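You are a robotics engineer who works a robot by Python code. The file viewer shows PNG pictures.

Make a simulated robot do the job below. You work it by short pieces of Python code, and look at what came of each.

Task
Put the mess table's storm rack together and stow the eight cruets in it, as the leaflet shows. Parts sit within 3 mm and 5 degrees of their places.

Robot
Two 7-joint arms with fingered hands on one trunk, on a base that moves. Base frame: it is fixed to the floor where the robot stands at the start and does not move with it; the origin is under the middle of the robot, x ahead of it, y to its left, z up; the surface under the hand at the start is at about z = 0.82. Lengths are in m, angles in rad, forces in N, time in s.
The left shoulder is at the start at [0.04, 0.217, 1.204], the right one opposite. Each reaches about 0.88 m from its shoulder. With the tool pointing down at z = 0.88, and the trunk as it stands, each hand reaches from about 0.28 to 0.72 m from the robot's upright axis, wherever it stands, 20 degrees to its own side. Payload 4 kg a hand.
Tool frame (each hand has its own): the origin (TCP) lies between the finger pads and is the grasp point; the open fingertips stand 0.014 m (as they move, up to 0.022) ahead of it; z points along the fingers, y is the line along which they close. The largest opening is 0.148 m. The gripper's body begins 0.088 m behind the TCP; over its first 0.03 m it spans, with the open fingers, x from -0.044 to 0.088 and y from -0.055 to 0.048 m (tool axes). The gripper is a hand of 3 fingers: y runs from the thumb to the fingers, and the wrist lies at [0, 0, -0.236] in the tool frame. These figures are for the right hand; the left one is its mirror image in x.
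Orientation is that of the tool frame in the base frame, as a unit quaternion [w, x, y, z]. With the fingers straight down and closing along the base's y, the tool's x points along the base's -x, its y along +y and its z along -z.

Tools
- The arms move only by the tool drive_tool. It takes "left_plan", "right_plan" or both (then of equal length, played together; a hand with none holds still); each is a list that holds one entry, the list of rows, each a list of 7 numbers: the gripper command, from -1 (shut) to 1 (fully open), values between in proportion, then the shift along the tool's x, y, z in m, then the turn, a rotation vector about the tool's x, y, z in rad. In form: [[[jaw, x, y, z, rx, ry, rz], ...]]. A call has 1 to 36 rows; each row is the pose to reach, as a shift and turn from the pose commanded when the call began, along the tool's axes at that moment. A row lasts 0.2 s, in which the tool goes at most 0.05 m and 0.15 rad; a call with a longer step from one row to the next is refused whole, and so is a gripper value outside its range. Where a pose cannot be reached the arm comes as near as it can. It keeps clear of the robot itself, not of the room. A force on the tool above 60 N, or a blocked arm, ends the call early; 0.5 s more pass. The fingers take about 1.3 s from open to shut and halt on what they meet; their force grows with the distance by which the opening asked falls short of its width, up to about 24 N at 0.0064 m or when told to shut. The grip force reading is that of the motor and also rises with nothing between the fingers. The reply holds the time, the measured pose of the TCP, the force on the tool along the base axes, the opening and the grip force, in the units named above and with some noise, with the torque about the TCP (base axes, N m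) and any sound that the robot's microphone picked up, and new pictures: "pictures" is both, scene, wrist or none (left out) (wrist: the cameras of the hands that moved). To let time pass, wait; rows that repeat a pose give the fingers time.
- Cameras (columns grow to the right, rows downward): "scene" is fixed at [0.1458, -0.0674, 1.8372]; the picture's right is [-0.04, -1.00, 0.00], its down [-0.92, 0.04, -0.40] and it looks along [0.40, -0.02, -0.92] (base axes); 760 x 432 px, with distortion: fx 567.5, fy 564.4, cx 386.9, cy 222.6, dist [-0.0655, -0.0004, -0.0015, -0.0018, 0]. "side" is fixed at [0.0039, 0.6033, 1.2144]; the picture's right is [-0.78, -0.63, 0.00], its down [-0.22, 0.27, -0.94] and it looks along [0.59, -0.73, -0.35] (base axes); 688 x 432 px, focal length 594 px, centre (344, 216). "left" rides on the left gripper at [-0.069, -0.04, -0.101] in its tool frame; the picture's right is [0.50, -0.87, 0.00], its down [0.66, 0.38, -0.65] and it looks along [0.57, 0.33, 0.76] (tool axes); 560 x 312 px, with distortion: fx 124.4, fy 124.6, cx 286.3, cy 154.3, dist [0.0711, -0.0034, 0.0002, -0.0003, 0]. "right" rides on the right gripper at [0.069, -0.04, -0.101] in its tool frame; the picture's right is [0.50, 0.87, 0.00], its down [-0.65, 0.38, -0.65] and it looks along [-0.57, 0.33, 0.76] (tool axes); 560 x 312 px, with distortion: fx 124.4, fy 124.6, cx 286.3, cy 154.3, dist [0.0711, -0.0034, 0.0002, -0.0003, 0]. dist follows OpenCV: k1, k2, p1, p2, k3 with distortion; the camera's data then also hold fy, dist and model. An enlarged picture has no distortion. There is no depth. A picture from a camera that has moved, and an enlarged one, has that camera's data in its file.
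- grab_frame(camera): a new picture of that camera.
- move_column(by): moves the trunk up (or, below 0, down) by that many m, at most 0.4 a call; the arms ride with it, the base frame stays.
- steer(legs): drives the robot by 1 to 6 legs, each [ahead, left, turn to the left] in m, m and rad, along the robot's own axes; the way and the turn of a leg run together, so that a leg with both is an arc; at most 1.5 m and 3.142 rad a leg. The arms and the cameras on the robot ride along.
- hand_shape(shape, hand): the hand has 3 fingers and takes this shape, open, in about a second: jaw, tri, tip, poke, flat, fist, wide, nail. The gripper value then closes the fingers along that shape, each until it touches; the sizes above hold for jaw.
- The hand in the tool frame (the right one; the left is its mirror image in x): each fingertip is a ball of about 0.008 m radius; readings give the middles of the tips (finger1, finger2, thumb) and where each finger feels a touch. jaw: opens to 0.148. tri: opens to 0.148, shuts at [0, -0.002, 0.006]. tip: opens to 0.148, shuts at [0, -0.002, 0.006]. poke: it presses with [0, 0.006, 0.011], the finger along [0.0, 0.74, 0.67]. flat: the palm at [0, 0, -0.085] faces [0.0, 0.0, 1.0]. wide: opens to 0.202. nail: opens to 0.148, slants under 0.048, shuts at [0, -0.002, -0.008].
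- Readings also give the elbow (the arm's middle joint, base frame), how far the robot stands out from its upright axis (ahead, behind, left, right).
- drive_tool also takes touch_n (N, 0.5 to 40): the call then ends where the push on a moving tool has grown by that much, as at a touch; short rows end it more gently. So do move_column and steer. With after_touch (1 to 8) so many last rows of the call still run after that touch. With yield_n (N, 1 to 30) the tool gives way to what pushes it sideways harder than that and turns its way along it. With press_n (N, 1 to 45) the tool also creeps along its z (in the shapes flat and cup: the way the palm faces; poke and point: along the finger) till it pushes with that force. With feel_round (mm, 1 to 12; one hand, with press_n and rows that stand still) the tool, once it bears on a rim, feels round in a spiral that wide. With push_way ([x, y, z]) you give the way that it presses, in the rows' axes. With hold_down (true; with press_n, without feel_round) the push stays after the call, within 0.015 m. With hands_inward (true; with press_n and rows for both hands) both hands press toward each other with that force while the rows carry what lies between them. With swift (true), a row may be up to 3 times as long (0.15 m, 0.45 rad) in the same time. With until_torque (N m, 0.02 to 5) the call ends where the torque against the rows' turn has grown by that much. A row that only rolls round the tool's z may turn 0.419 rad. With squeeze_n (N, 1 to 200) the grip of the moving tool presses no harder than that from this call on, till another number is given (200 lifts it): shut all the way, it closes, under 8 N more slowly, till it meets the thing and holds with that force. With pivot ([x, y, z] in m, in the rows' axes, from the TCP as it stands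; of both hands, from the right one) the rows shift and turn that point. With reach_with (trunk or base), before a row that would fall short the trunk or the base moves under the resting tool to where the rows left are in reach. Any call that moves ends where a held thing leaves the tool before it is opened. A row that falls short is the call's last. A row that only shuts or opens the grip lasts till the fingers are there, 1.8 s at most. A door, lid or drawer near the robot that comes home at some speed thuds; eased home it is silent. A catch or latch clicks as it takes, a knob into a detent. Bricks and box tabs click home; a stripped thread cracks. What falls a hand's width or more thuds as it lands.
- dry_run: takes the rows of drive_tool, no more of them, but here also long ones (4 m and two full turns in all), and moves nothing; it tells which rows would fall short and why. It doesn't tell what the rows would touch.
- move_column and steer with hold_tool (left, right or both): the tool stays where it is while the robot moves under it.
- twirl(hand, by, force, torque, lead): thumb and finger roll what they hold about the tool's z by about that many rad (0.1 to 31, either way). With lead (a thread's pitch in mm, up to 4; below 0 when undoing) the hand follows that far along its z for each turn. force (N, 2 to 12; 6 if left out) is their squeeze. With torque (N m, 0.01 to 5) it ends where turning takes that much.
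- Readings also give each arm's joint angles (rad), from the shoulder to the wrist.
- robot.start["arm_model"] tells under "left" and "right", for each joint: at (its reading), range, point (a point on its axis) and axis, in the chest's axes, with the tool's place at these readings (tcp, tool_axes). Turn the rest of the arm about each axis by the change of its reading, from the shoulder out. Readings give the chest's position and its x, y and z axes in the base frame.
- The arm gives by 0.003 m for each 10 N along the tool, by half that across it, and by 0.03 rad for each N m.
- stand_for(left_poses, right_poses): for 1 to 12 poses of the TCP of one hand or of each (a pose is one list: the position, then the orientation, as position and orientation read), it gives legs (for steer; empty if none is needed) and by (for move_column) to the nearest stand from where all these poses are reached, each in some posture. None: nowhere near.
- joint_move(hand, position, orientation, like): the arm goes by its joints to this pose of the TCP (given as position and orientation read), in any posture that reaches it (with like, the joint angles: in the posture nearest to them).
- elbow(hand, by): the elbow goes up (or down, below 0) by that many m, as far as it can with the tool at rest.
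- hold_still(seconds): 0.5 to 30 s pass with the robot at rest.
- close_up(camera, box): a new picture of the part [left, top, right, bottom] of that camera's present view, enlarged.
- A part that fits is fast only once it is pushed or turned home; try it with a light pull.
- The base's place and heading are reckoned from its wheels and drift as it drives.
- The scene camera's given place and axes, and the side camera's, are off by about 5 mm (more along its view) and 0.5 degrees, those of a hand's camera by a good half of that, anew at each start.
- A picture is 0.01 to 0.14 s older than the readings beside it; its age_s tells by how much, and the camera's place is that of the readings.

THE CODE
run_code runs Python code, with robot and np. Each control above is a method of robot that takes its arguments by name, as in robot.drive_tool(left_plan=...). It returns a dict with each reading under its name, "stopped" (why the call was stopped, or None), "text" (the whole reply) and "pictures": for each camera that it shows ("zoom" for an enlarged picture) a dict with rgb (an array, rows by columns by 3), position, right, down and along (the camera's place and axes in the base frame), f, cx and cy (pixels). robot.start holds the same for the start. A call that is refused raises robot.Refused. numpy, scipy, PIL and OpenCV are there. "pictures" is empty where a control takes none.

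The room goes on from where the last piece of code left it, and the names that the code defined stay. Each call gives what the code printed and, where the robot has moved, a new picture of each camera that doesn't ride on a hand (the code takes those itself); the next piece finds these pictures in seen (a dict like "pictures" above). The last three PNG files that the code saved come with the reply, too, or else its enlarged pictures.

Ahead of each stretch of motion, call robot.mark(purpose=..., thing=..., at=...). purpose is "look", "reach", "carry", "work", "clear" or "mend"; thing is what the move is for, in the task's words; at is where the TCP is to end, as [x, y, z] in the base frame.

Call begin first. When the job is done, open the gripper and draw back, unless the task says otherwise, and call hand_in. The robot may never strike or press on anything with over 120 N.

Request:
begin()

```text
The code runs in /workdir/runs/start0.
time: 0.0
left_position: [0.4164, 0.1768, 1.054]
left_orientation: [0.0, 0.001, 1.0, 0.0]
left_ft_force: [-0.6, -0.3, 0.0]
left_ft_torque: [0.0, 0.01, -0.01]
left_grip_width: 0.148
left_gripper_force: 0.1
left_shape: jaw
left_fingertips: [[-0.0713, 0.041, 0.0061], [0.0706, 0.0415, 0.0062], [-0.0005, -0.082, 0.0058]]
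left_joint angles: [1.7, 0.737, -1.431, 2.086, -2.112, 2.129, -0.934]
left_elbow: [0.3276, 0.4424, 1.2473]
right_position: [0.4189, -0.1703, 1.113]
right_orientation: [-0.001, 0.0, 1.0, 0.0]
right_ft_force: [-0.4, -0.4, 0.6]
right_ft_torque: [0.01, 0.03, 0.01]
right_grip_width: 0.1479
right_gripper_force: 0.0
right_shape: jaw
right_fingertips: [[0.0708, 0.0413, 0.0058], [-0.0714, 0.0411, 0.0059], [-0.0004, -0.0814, 0.0065]]
right_joint angles: [1.761, 0.686, -1.318, 2.004, -2.136, 2.332, 2.086]
right_elbow: [0.334, -0.4243, 1.27]
trunk travel left (down, up): [-0.375, 0.131]
robot x, y, heading: [0.0005, -0.0014, 0.001]
stands out: [0.511, 0.276, 0.507, 0.495]
chest position: [0.0064, -0.0008, 1.2027]
chest axes: [[1.0, 0.0, -0.0044], [0.0, 1.0, 0.0], [0.0044, 0.0, 1.0]]
at 0 s; pictures: scene, side
```

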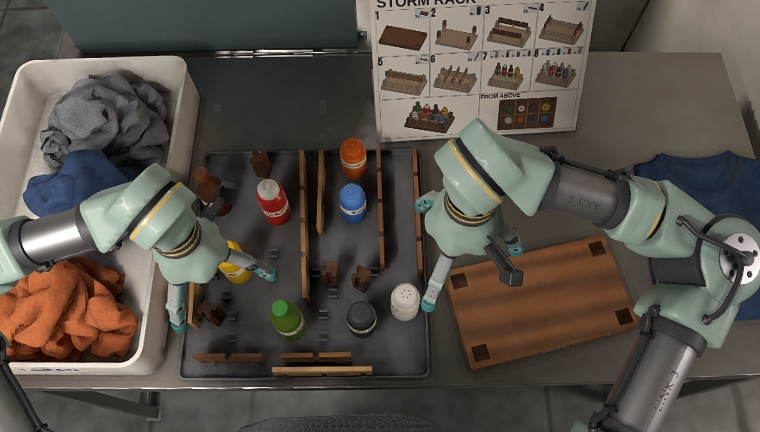

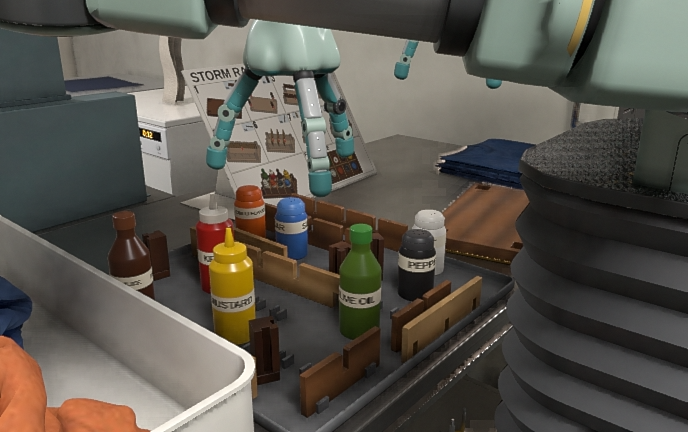

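```python
from PIL import Image
import os
def save(p,name):
    Image.fromarray(p['rgb'] if isinstance(p,dict) else p).save(name)
print(robot.start.keys())
print({k:(v if k!='rgb' else v.shape) for k,v in robot.start['pictures']['scene'].items()})
r=robot.close_up(camera='scene',box=[365,0,605,145]); 
print(r['text']); z=r['pictures']['zoom']; print({k:(v if k!='rgb' else v.shape) for k,v in z.items()})
save(z,'leaf.png')
```

```text
dict_keys(['stopped', 'text', 'time', 'left_position', 'left_orientation', 'left_ft_force', 'left_ft_torque', 'left_grip_width', 'left_gripper_force', 'left_shape', 'left_fingertips', 'left_joint angles', 'left_elbow', 'right_position', 'right_orientation', 'right_ft_force', 'right_ft_torque', 'right_grip_width', 'right_gripper_force', 'right_shape', 'right_fingertips', 'right_joint angles', 'right_elbow', 'trunk travel left (down, up)', 'robot x, y, heading', 'stands out', 'chest position', 'chest axes', 'pictures', 'arm_model'])
{'position': array([ 0.1458, -0.0674,  1.8372]), 'right': array([-0.04  , -0.9992,  0.    ]), 'down': array([-0.9168,  0.0367, -0.3978]), 'along': array([ 0.3974, -0.0159, -0.9175]), 'f': 567.5, 'cx': 386.9, 'cy': 222.6, 'fy': 564.4, 'dist': array([-0.0655, -0.0004, -0.0015, -0.0018,  0.    ]), 'model': 'radial', 'age_s': 0.104, 'rgb': (432, 760, 3)}
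2.89 times; it has an f, cx and cy of its own
{'position': array([ 0.1458, -0.0674,  1.8372]), 'right': array([-0.04  , -0.9992,  0.    ]), 'down': array([-0.9168,  0.0367, -0.3978]), 'along': array([ 0.3974, -0.0159, -0.9175]), 'f': 1639.9, 'cx': 89.2, 'cy': 659.9, 'age_s': 0.104, 'rgb': (434, 760, 3)}
at 0 s; pictures: leaf.png
```

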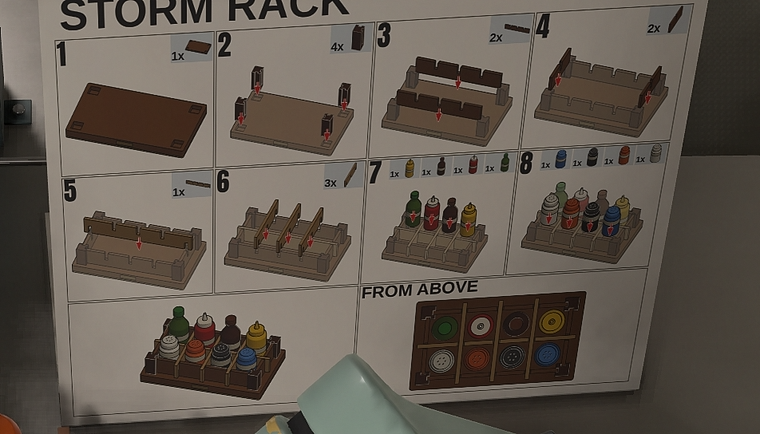

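```python
def zoom(cam,box,name=None,up=1):
    r=robot.close_up(camera=cam,box=box); z=r['pictures']['zoom']
    if name:
        im=Image.fromarray(z['rgb'])
        if up!=1: im=im.resize((int(im.width*up),int(im.height*up)),Image.LANCZOS)
        im.save(name)
    return z
zoom('scene',[372,0,488,62],'a.png',1.6)
zoom('scene',[478,0,594,62],'b.png',1.6)
zoom('scene',[372,45,488,107],'c.png',1.6)
```

```text
at 0 s; pictures: a.png, b.png, c.png
```

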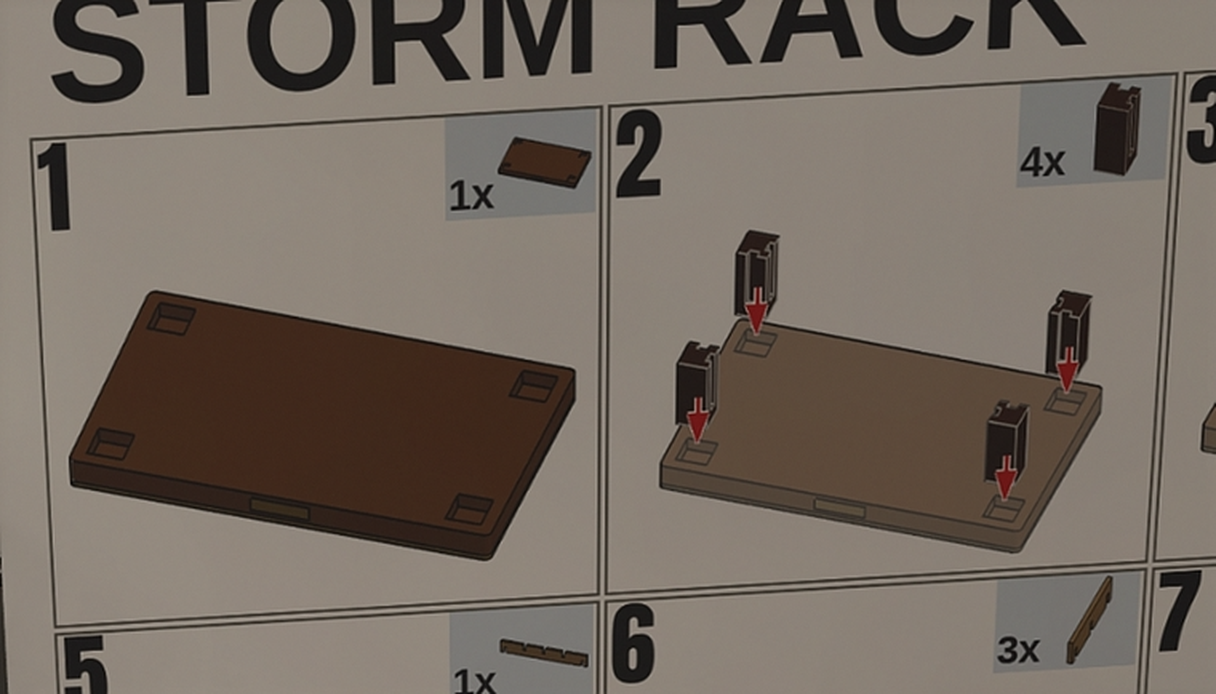

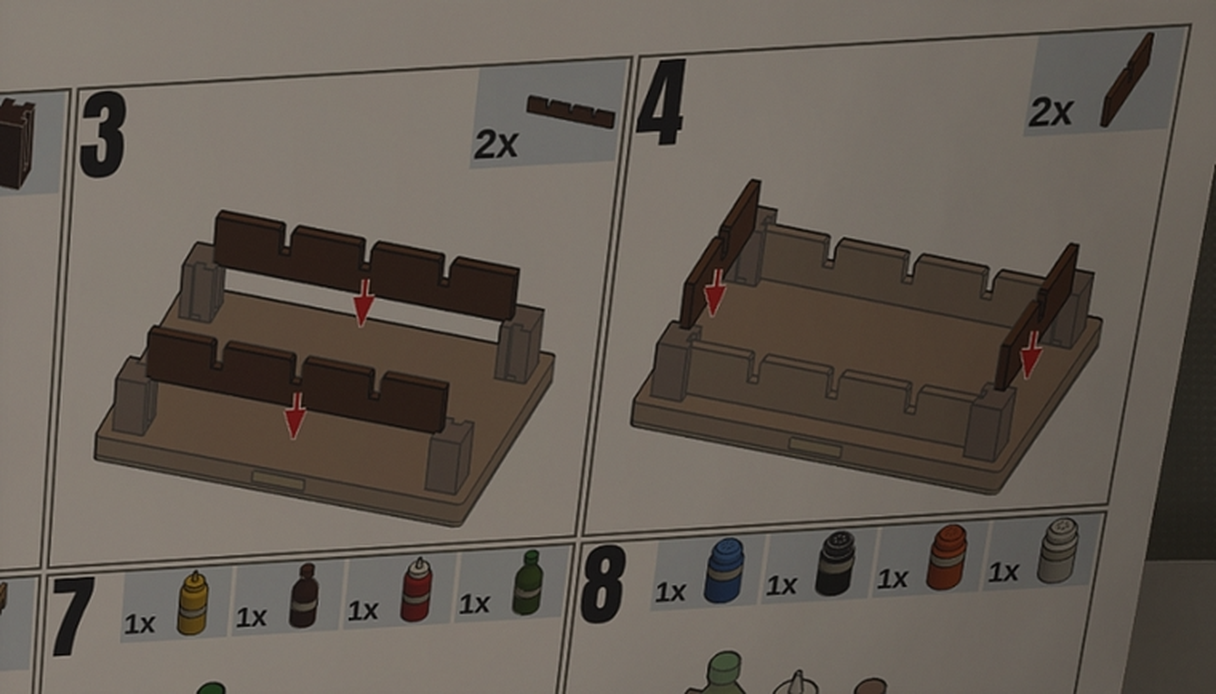

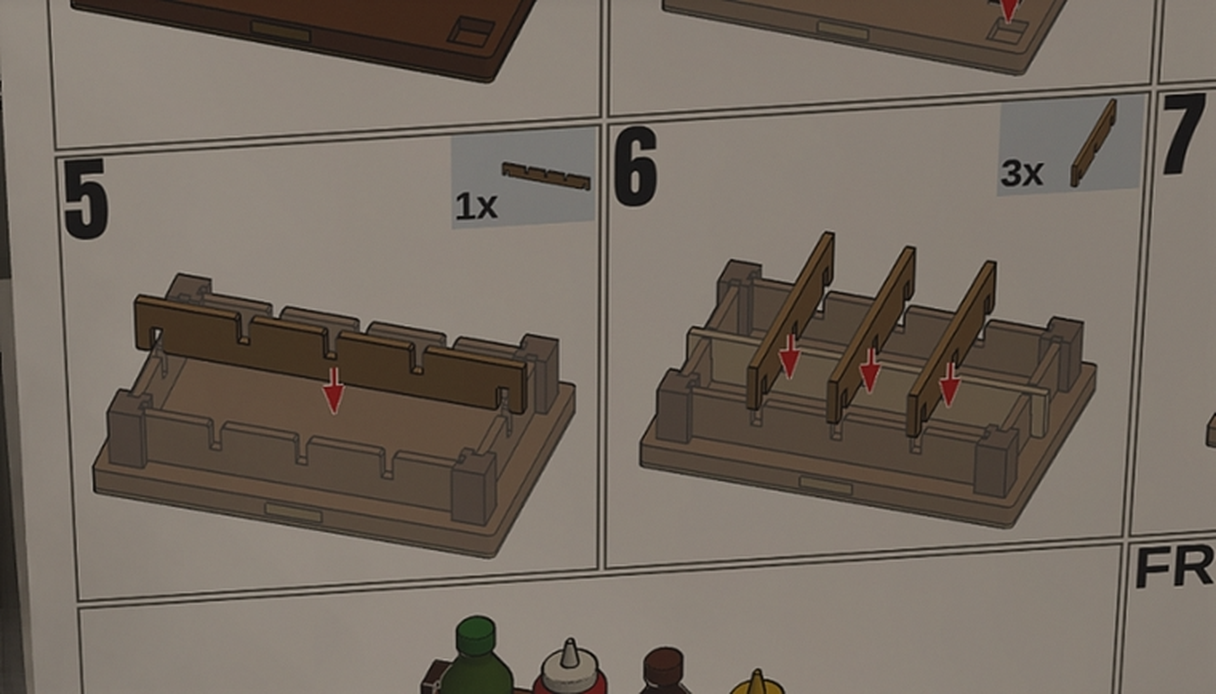

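```python
zoom('scene',[474,42,590,104],'a.png',1.6)
zoom('scene',[474,82,590,144],'b.png',1.6)
zoom('scene',[372,85,488,147],'c.png',1.6)
```

```text
at 0 s; pictures: a.png, b.png, c.png
```

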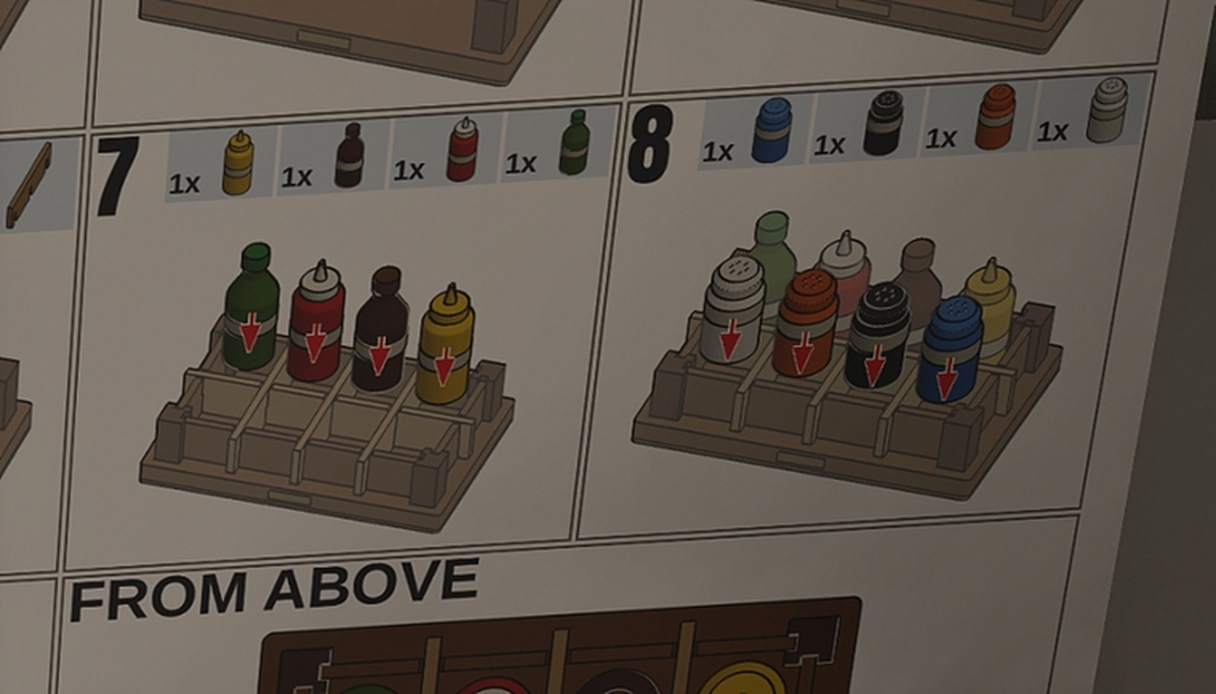

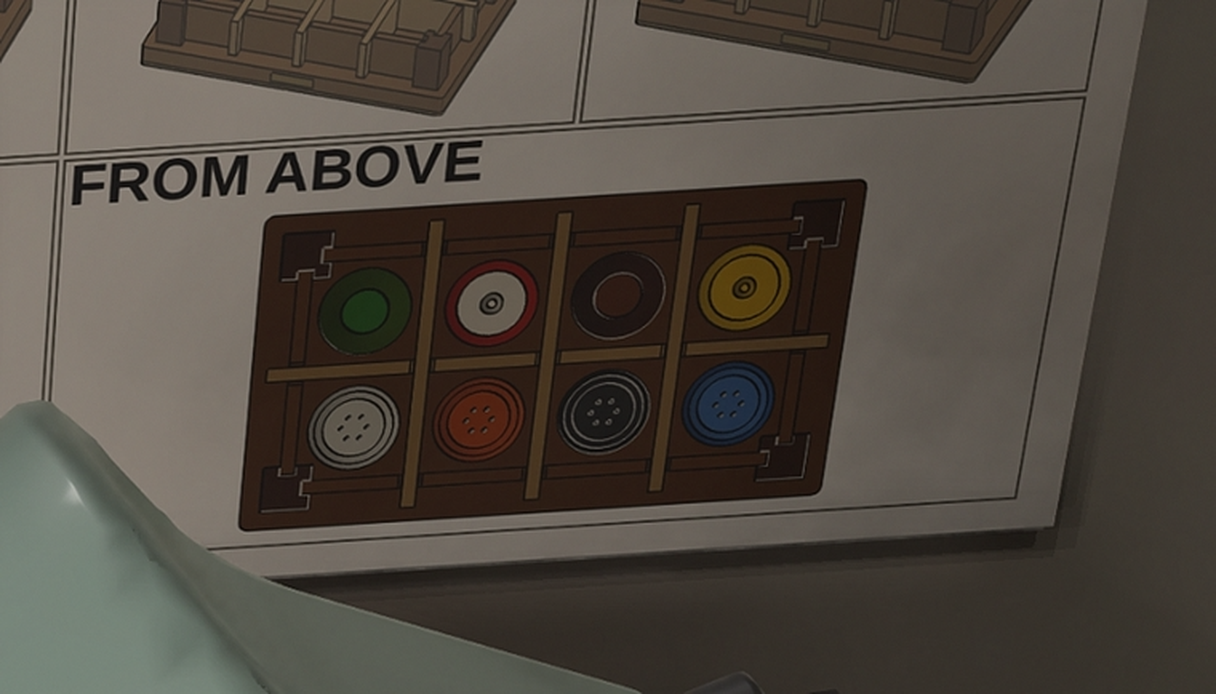

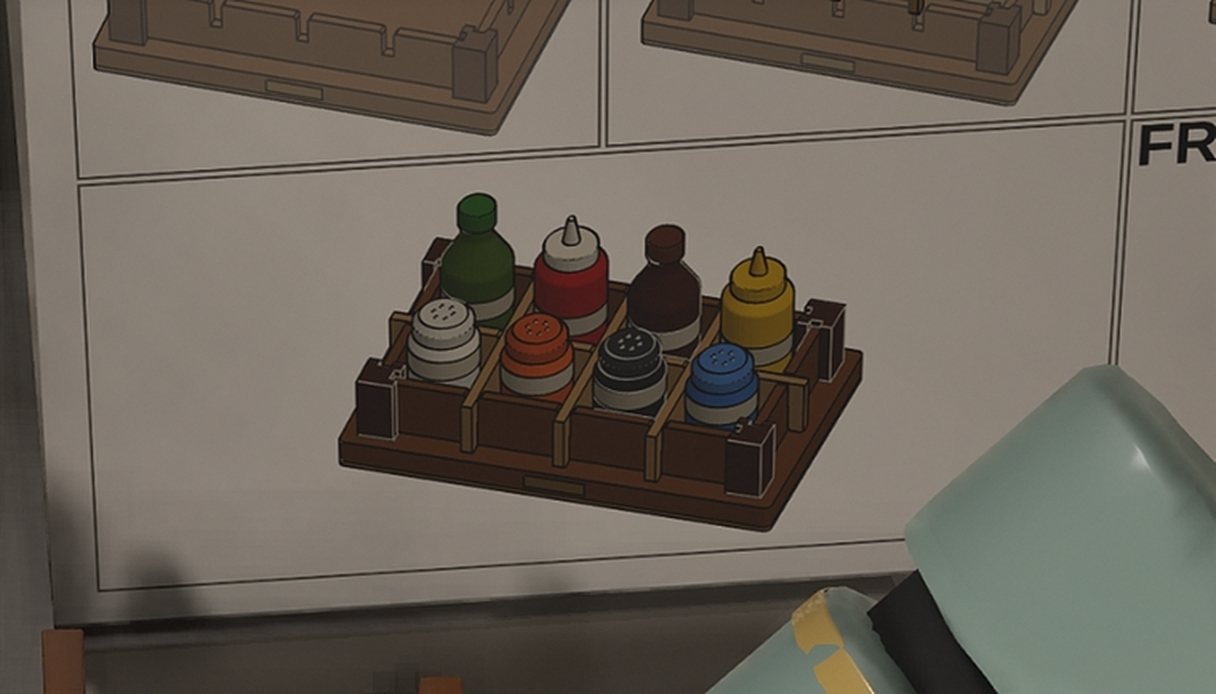

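```python
zoom('scene',[170,130,440,390],'a.png',2.2)
zoom('scene',[430,220,650,380],'b.png',2)
zoom('side',[90,170,540,432],'c.png',2)
```

```text
at 0 s; pictures: a.png, b.png, c.png
```

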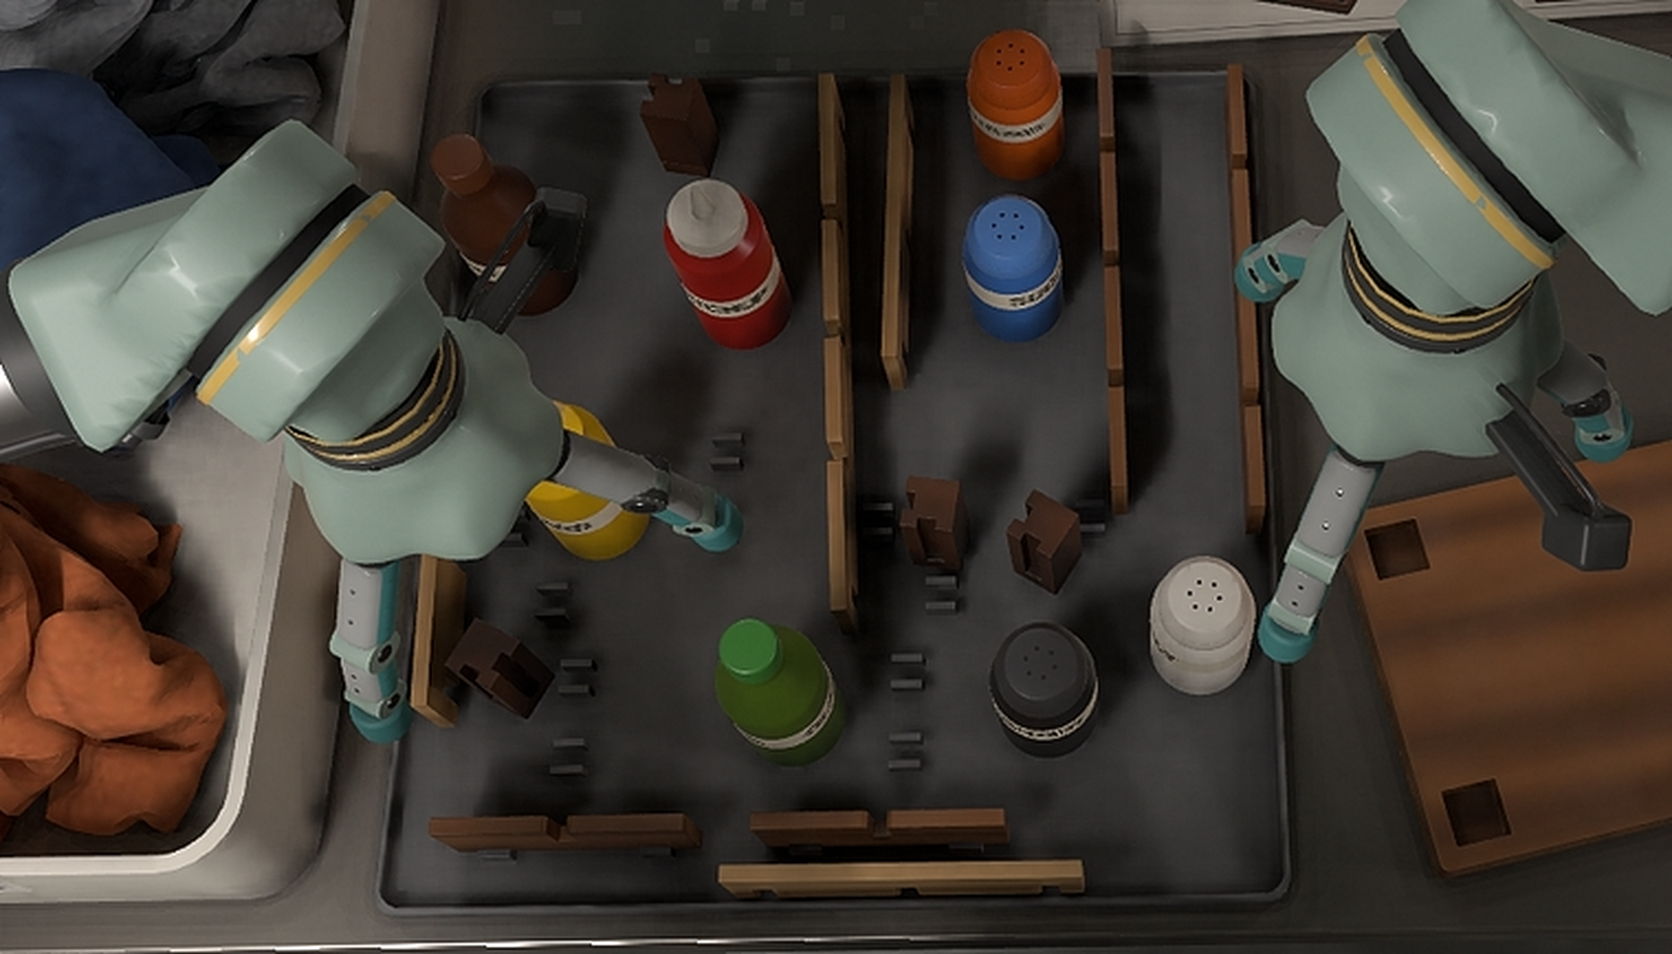

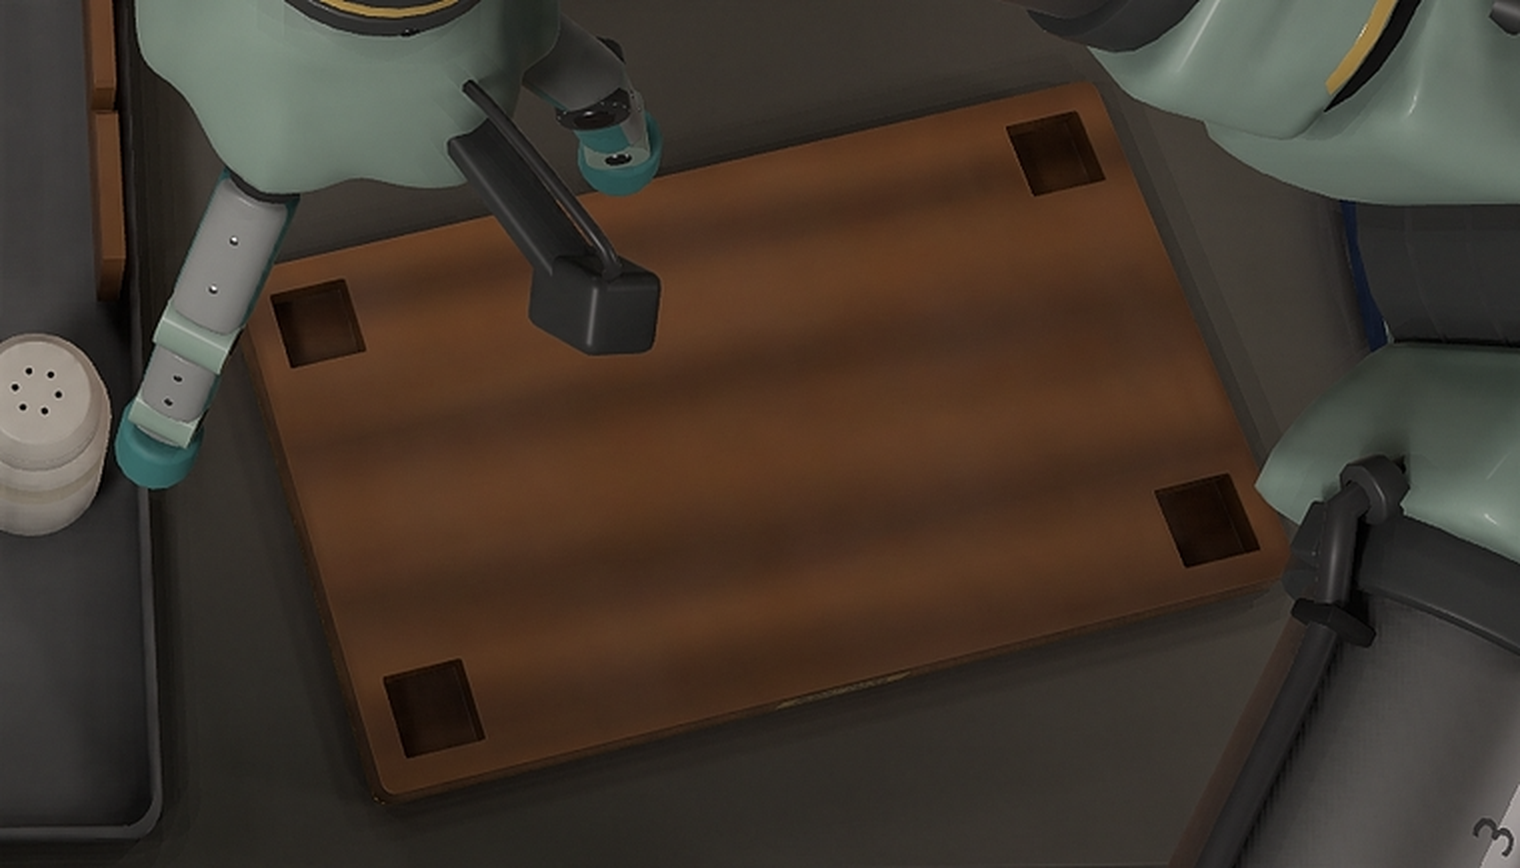

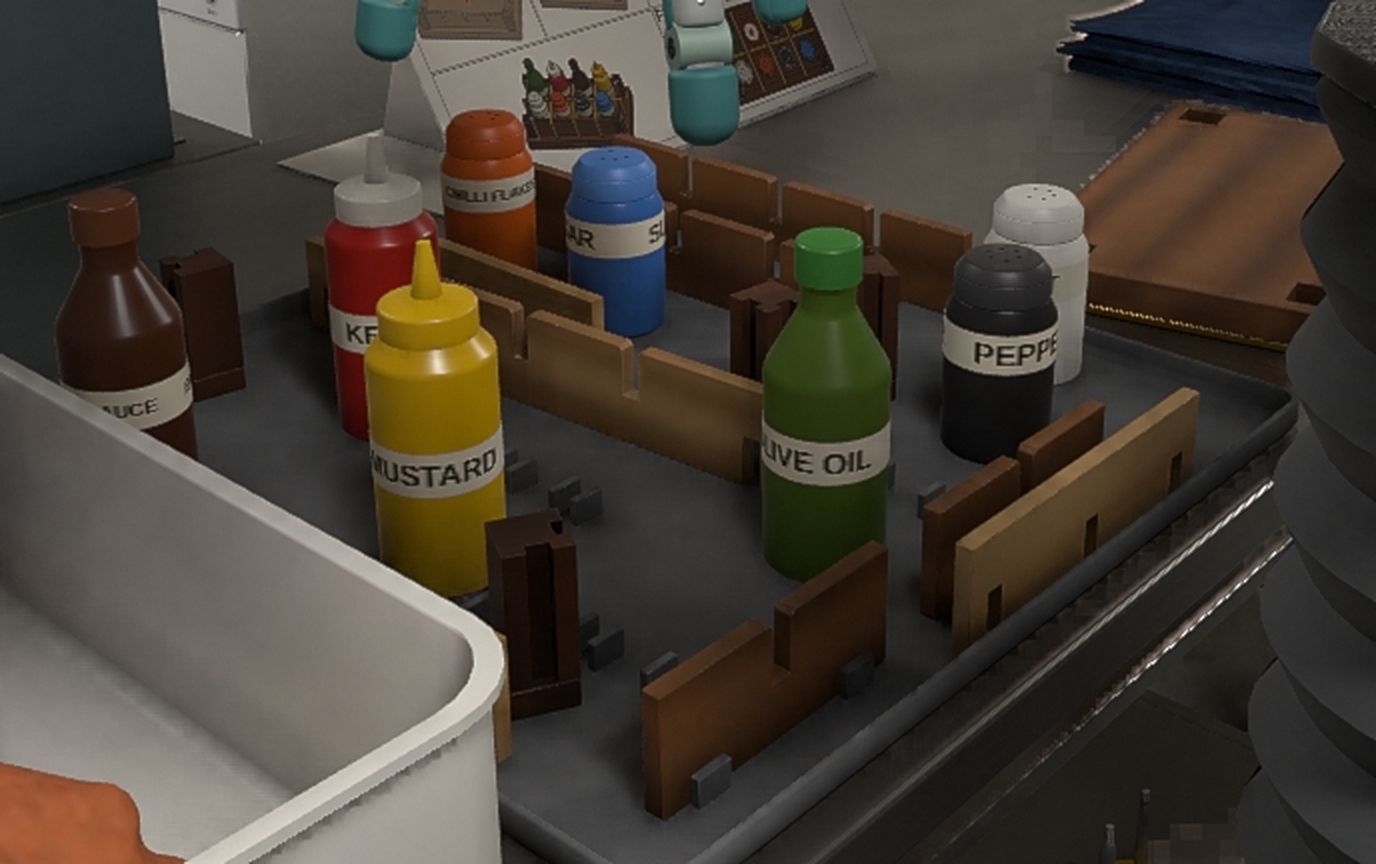

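```python
L0=robot.grab_frame(camera='left')['pictures']['left']
R0=robot.grab_frame(camera='right')['pictures']['right']
for p,n in ((L0,'a.png'),(R0,'b.png')):
    Image.fromarray(p['rgb']).resize((1680,936),Image.LANCZOS).save(n)
    print({k:(v if k!='rgb' else v.shape) for k,v in p.items()})
print(robot.start['arm_model'])
```

```text
{'position': array([0.4853, 0.1373, 1.1551]), 'right': array([-4.994e-01, -8.664e-01, -1.000e-04]), 'down': array([-0.6549,  0.3774,  0.6548]), 'along': array([-0.5672,  0.327 , -0.7559]), 'f': 124.4, 'cx': 286.3, 'cy': 154.3, 'fy': 124.6, 'dist': array([ 0.0711, -0.0034,  0.0002, -0.0003,  0.    ]), 'model': 'radial', 'age_s': 0.036, 'rgb': (312, 560, 3)}
{'position': array([ 0.3504, -0.211 ,  1.2145]), 'right': array([-4.993e-01,  8.664e-01,  2.000e-04]), 'down': array([0.6558, 0.3778, 0.6536]), 'along': array([ 0.5662,  0.3266, -0.7569]), 'f': 124.4, 'cx': 286.3, 'cy': 154.3, 'fy': 124.6, 'dist': array([ 0.0711, -0.0034,  0.0002, -0.0003,  0.    ]), 'model': 'radial', 'age_s': 0.039, 'rgb': (312, 560, 3)}
{'left': {'at': [1.7003, 0.73618, -1.43187, 2.08567, -2.11185, 2.12878, -0.93393], 'range': [[-1.15192, 2.96706], [-0.40143, 2.56563], [-2.56563, 2.56563], [0.03491, 2.51327], [-2.86234, 2.86234], [-2.86234, 2.86234], [-3.00197, 3.00197]], 'point': [[0.0347, 0.1464, 0.001], [0.0347, 0.2165, 0.001], [0.1151, 0.2901, 0.0118], [0.3222, 0.4397, 0.0439], [0.3683, 0.3602, 0.063], [0.4052, 0.1771, 0.091], [0.4057, 0.1771, 0.036]], 'axis': [[0.0, -1.0, 0.0], [-0.1336, 0.0, 0.991], [-0.7344, -0.6715, -0.099], [0.2245, -0.1026, -0.9691], [-0.1958, 0.9694, -0.148], [0.5105, 0.6962, 0.5048], [-0.0083, -0.0005, 1.0]], 'slides': [False, False, False, False, False, False, False], 'tcp': [0.4072, 0.1772, -0.1447], 'tool_axes': [[-1.0, -0.0005, -0.0083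], [-0.0005, 1.0, 0.0005], [0.0083, 0.0005, -1.0]]}, 'right': {'at': [1.76121, 0.68591, -1.31737, 2.00364, -2.13558, 2.33106, 2.08584], 'range': [[-1.15192, 2.96706], [-0.40143, 2.56563], [-2.56563, 2.56563], [0.03491, 2.51327], [-2.86234, 2.86234], [-2.86234, 2.86234], [-3.00197, 3.00197]], 'point': [[0.0347, -0.1464, 0.001], [0.0347, -0.2166, 0.001], [0.1179, -0.286, 0.0174], [0.3286, -0.4254, 0.0667], [0.3726, -0.3492, 0.0992], [0.4073, -0.1705, 0.1498], [0.4077, -0.1705, 0.0949]], 'axis': [[0.0, -1.0, 0.0], [0.1936, 0.0, -0.9811], [0.7592, -0.6334, 0.1498], [-0.3432, -0.194, 0.919], [0.1835, 0.9457, 0.2682], [-0.4229, 0.7536, -0.5032], [0.0076, 0.0003, -1.0]], 'slides': [False, False, False, False, False, False, False], 'tcp': [0.409, -0.1705, -0.0858], 'tool_axes': [[-1.0, -0.0002, -0.0076], [-0.0003, 1.0, 0.0003], [0.0076, 0.0003, -1.0]]}}
at 0 s; pictures: a.png, b.png
```

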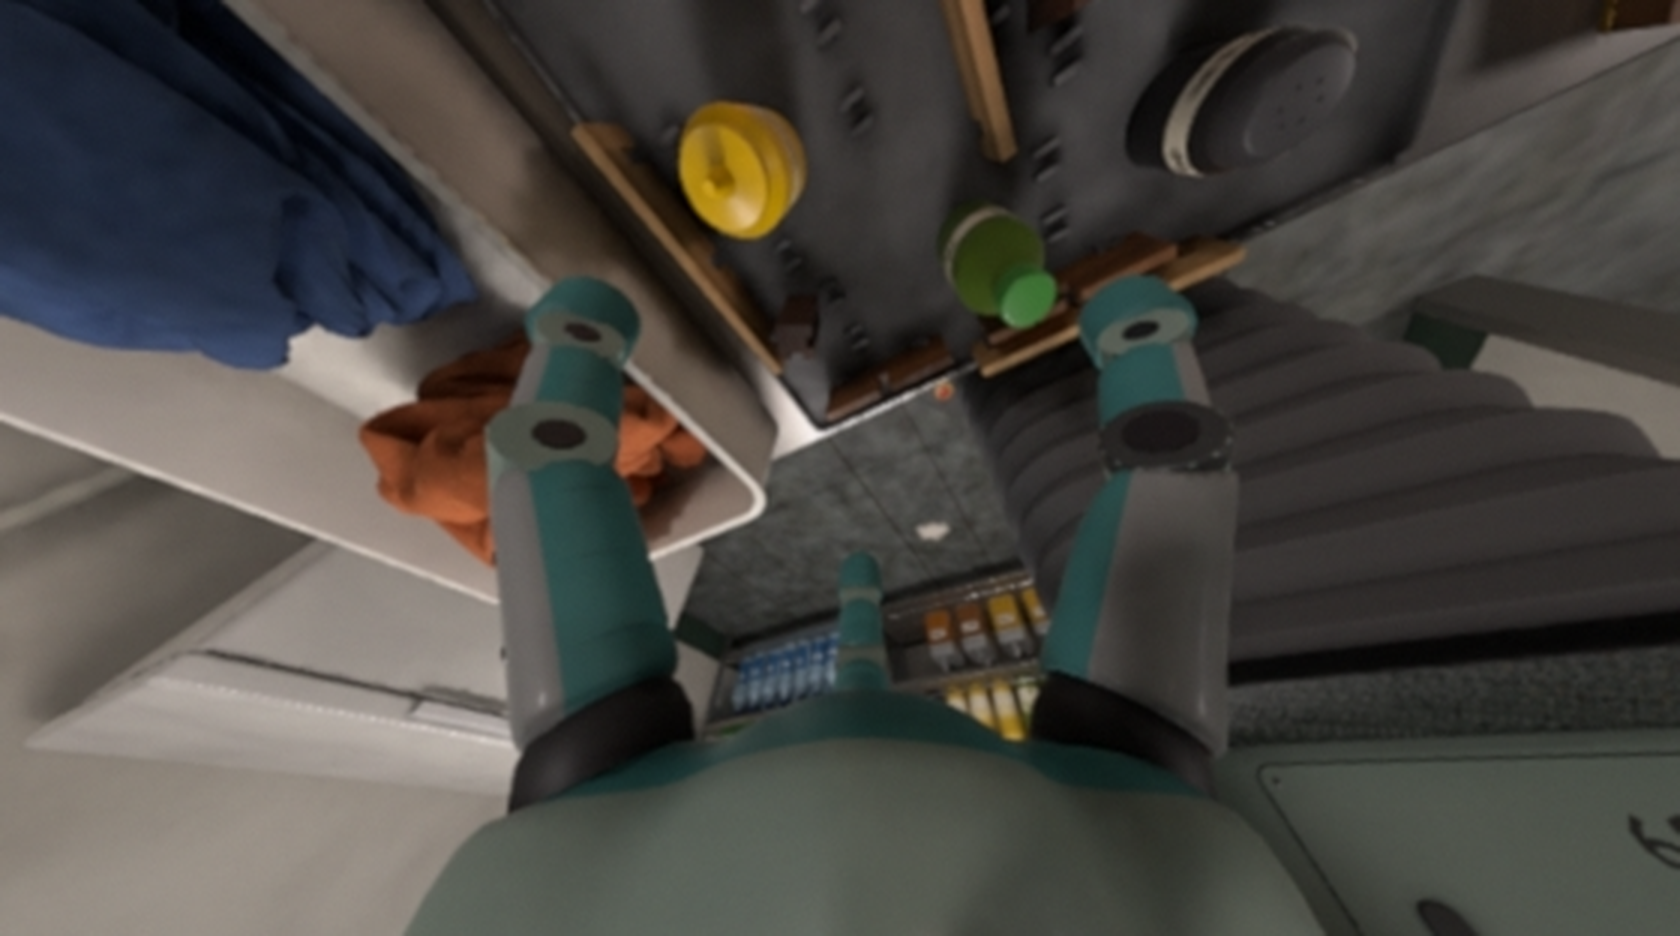

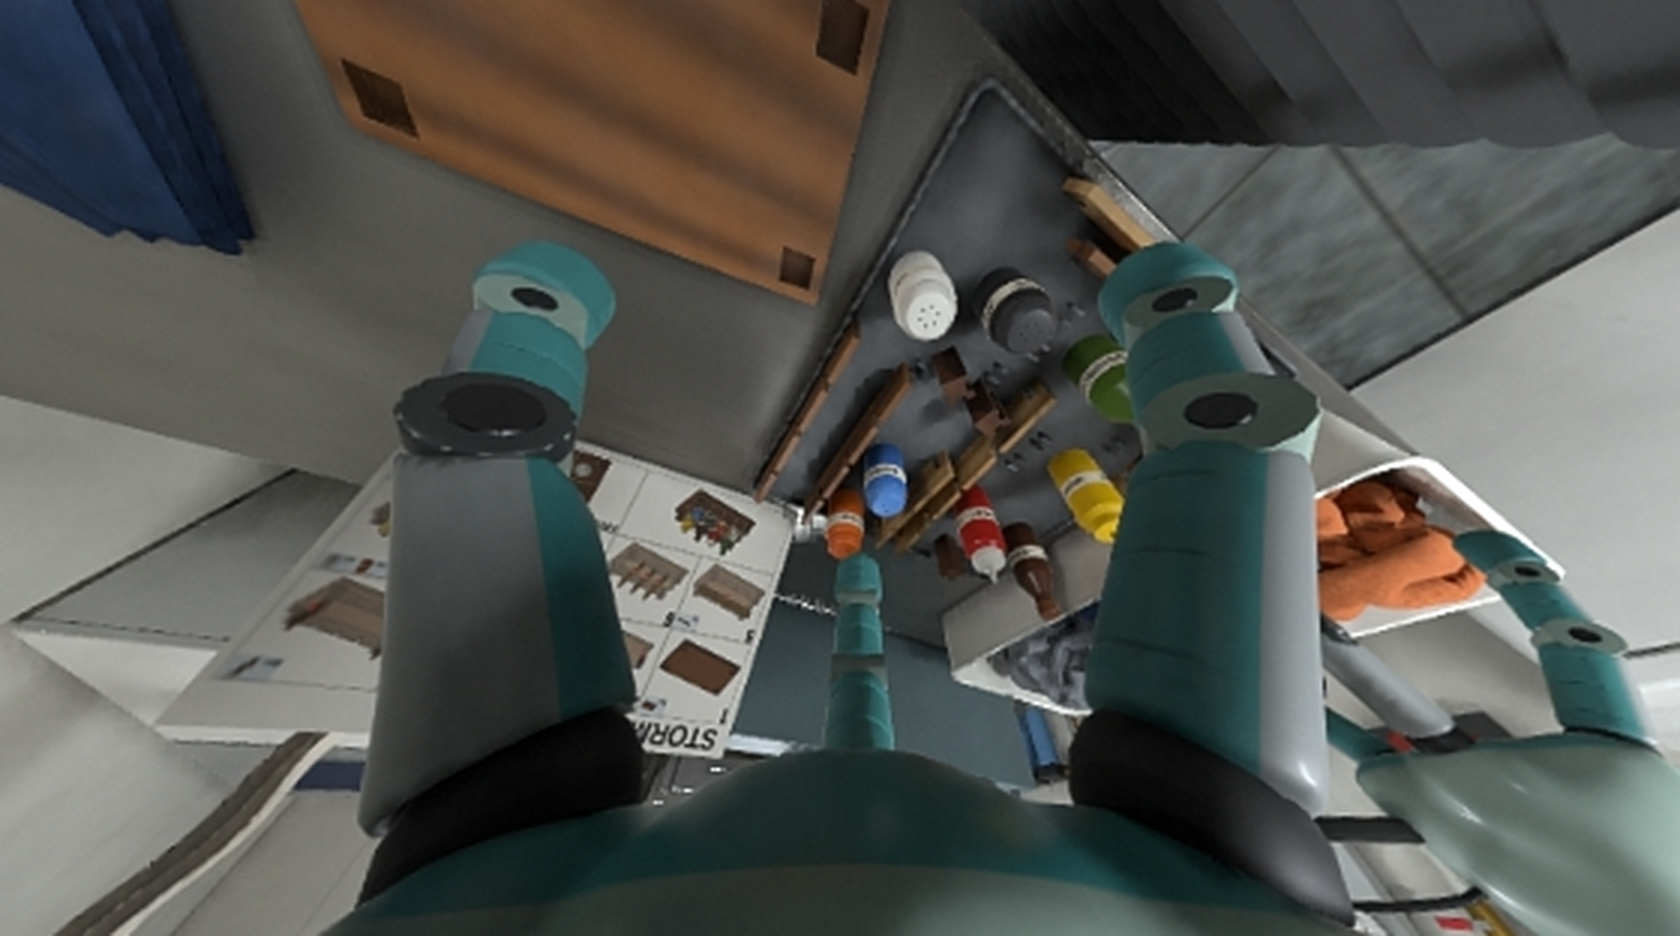

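```python
import cv2, time, pickle
from scipy.spatial.transform import Rotation as Rot
from scipy.optimize import least_squares
from scipy import ndimage as ndi
from PIL import ImageDraw
np.set_printoptions(precision=4,suppress=True,linewidth=150)
SZ={'scene':(760,432),'side':(688,432),'left':(560,312),'right':(560,312)}
F0={'scene':567.5,'side':594.,'left':124.4,'right':124.4}
t=time.time()
z=zoom('scene',[200,150,326,222]); print(time.time()-t, z['f'],z['cx'],z['cy'],z['rgb'].shape)
z=zoom('side',[200,150,314,222]); print(z['f'],z['cx'],z['cy'],z['rgb'].shape)
z=zoom('right',[240,50,333,102]); print(z['f'],z['cx'],z['cy'],z['rgb'].shape,z['position'],z['along'])
z=zoom('right',[240,50,333,102]); print(z['f'],z['cx'],z['cy'],z['rgb'].shape,z['position'],z['along'])
save(z,'a.png')
z=zoom('right',[240,0,333,52]); print(z['f'],z['cx'],z['cy'],z['rgb'].shape,z['position'],z['along'])
z=zoom('right',[100,0,460,200]); print(z['f'],z['cx'],z['cy'],z['rgb'].shape,z['position'],z['along'])
save(z,'b.png')
print([m for m in dir(robot) if not m.startswith('_')])
```

```text
1.406848430633545 3381.1 1121.6 437.3 (434, 760, 3)
3560.7 866.0 396.0 (432, 688, 3)
764.7 278.5 619.4 (312, 560, 3) [ 0.3504 -0.211   1.2145] [ 0.5662  0.3266 -0.7569]
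764.7 278.5 619.4 (312, 560, 3) [ 0.3504 -0.211   1.2145] [ 0.5662  0.3266 -0.7569]
786.5 278.5 911.7 (312, 560, 3) [ 0.3504 -0.211   1.2145] [ 0.5662  0.3266 -0.7569]
207.4 287.6 236.4 (312, 560, 3) [ 0.3504 -0.211   1.2145] [ 0.5662  0.3266 -0.7569]
['Refused', 'start']
at 0 s; pictures: a.png, b.png
```

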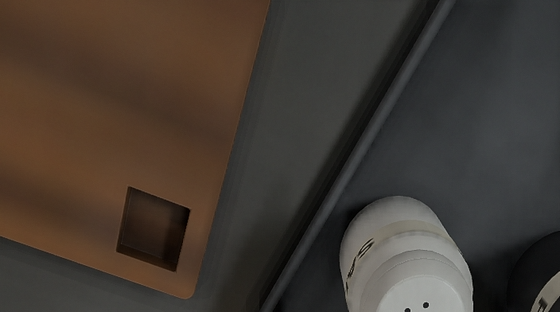

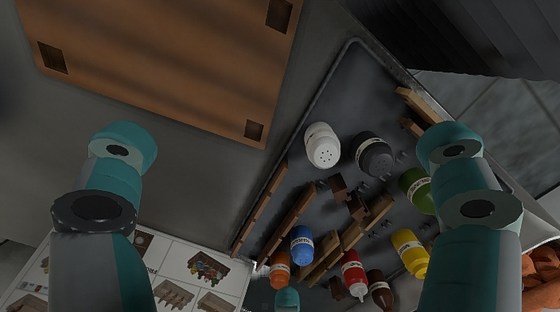

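```python
def mosaic(cam,box,mag=6.0):
    W,H=SZ[cam]; tw,th=W/mag,H/mag
    l,t,r,b=box
    nx=max(1,int(np.ceil((r-l-tw)/(tw*0.88)))+1); ny=max(1,int(np.ceil((b-t-th)/(th*0.86)))+1)
    xs=np.linspace(l,r-tw,nx) if nx>1 else [min(max(0,(l+r-tw)/2),W-tw)]
    ys=np.linspace(t,b-th,ny) if ny>1 else [min(max(0,(t+b-th)/2),H-th)]
    tiles=[zoom(cam,[float(x),float(y),float(x+tw),float(y+th)]) for y in ys for x in xs]
    f=F0[cam]*mag
    ex=np.array([[-z['cx']/z['f'],-z['cy']/z['f'],(z['rgb'].shape[1]-1-z['cx'])/z['f'],(z['rgb'].shape[0]-1-z['cy'])/z['f']] for z in tiles])*f
    x0,y0=np.floor(ex[:,:2].min(0)); x1,y1=np.ceil(ex[:,2:].max(0))
    w,h=int(x1-x0+1),int(y1-y0+1)
    acc=np.zeros((h,w,3),np.float32); wt=np.zeros((h,w),np.float32)
    for z in tiles:
        s=f/z['f']; M=np.array([[s,0,-z['cx']*s-x0],[0,s,-z['cy']*s-y0]])
        hh,ww=z['rgb'].shape[:2]
        m=np.minimum(np.minimum(np.arange(hh),np.arange(hh)[::-1])[:,None],np.minimum(np.arange(ww),np.arange(ww)[::-1])[None,:]).clip(0,25).astype(np.float32)+0.01
        mm=cv2.warpAffine(m,M,(w,h)); im=cv2.warpAffine(z['rgb'].astype(np.float32),M,(w,h),flags=cv2.INTER_CUBIC,borderMode=cv2.BORDER_REPLICATE)
        acc+=im*mm[...,None]; wt+=mm
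    rgb=(acc/np.maximum(wt,1e-6)[...,None]).clip(0,255).astype(np.uint8)
    z=tiles[0]
    return dict(cam=cam,rgb=rgb,f=f,cx=-x0,cy=-y0,position=np.mean([z['position'] for z in tiles],0),right=z['right'],down=z['down'],along=z['along'])
t=time.time()
V={}
V['S0']=mosaic('scene',[165,110,650,395])
V['D0']=mosaic('side',[90,130,545,432])
print(time.time()-t,[v['rgb'].shape for v in V.values()])
```

```text
71.97020745277405 [(1762, 2979, 3), (1815, 2734, 3)]
at 0 s; pictures: 067_zoom.png, 068_zoom.png, 069_zoom.png
```

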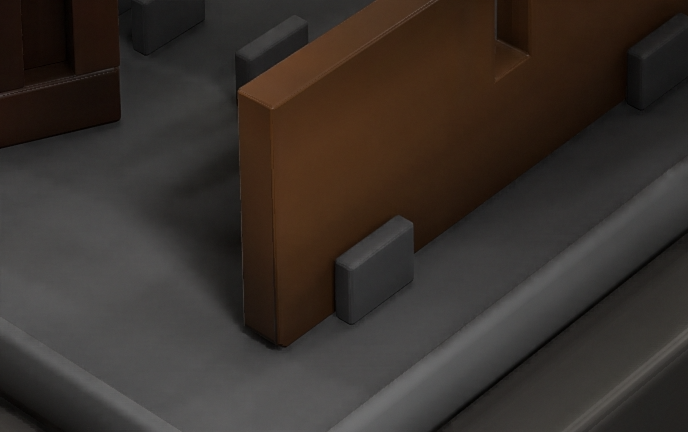

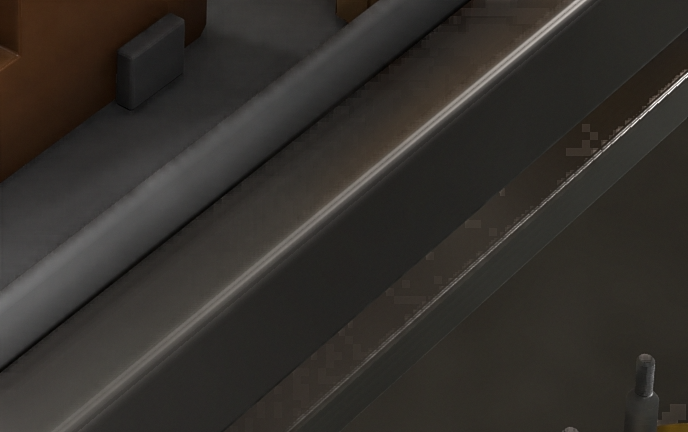

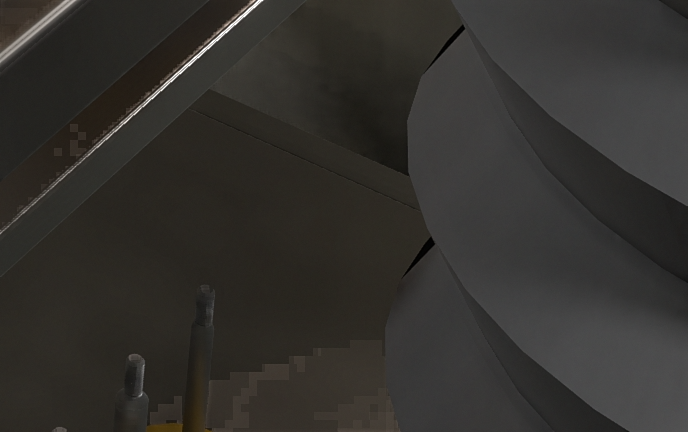

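```python
t=time.time()
V['R0']=mosaic('right',[90,0,420,215])
V['L0']=mosaic('left',[160,0,480,160])
print(time.time()-t,[v['rgb'].shape for v in V.values()])
def gam(rgb,g=0.7):
    return (255*(rgb/255.)**g).astype(np.uint8)
def show(v,box=None,name='a.png',up=None,g=0.7,segs=None,pts=None,step=None,ret=False):
    im=v['rgb']; H,W=im.shape[:2]
    if box is None: box=[0,0,W,H]
    l,t,r,b=[int(round(x)) for x in box]; l=max(l,0);t=max(t,0);r=min(r,W);b=min(b,H)
    if up is None: up=min(1500/(r-l),1100/(b-t))
    I=Image.fromarray(gam(im[t:b,l:r],g)).resize((int((r-l)*up),int((b-t)*up)),Image.BICUBIC)
    d=ImageDraw.Draw(I)
    T=lambda p:((p[0]-l+.5)*up-.5,(p[1]-t+.5)*up-.5)
    if step is None: step=[s for s in (10,20,50,100,200,500) if s*up>=60][0]
    for x in range((l//step+1)*step,r,step):
        X=T((x,0))[0]; d.line([(X,0),(X,8)],fill=(255,255,0)); d.text((X+2,8),str(x),fill=(255,255,0))
    for y in range((t//step+1)*step,b,step):
        Y=T((0,y))[1]; d.line([(0,Y),(8,Y)],fill=(255,255,0)); d.text((10,Y-5),str(y),fill=(255,255,0))
    if segs is not None:
        for s in segs: d.line([T(s[0]),T(s[1])],fill=s[2] if len(s)>2 else (0,255,0))
    if pts is not None:
        for p in pts:
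            X,Y=T(p); c=p[3] if len(p)>3 else (0,255,255); d.ellipse([X-3,Y-3,X+3,Y+3],outline=c)
            if len(p)>2: d.text((X+5,Y-12),str(p[2]),fill=c)
    if ret: return I
    I.save(name); print(name,'origin',l,t,'up',round(up,4))
show(V['R0'],name='a.png'); show(V['L0'],name='b.png'); show(V['S0'],name='c.png')
```

```text
36.107866048812866 [(1762, 2979, 3), (1815, 2734, 3), (1224, 1858, 3), (901, 1802, 3)]
a.png origin 0 0 up 0.8073
b.png origin 0 0 up 0.8324
c.png origin 0 0 up 0.5035
at 0 s; pictures: a.png, b.png, c.png
```

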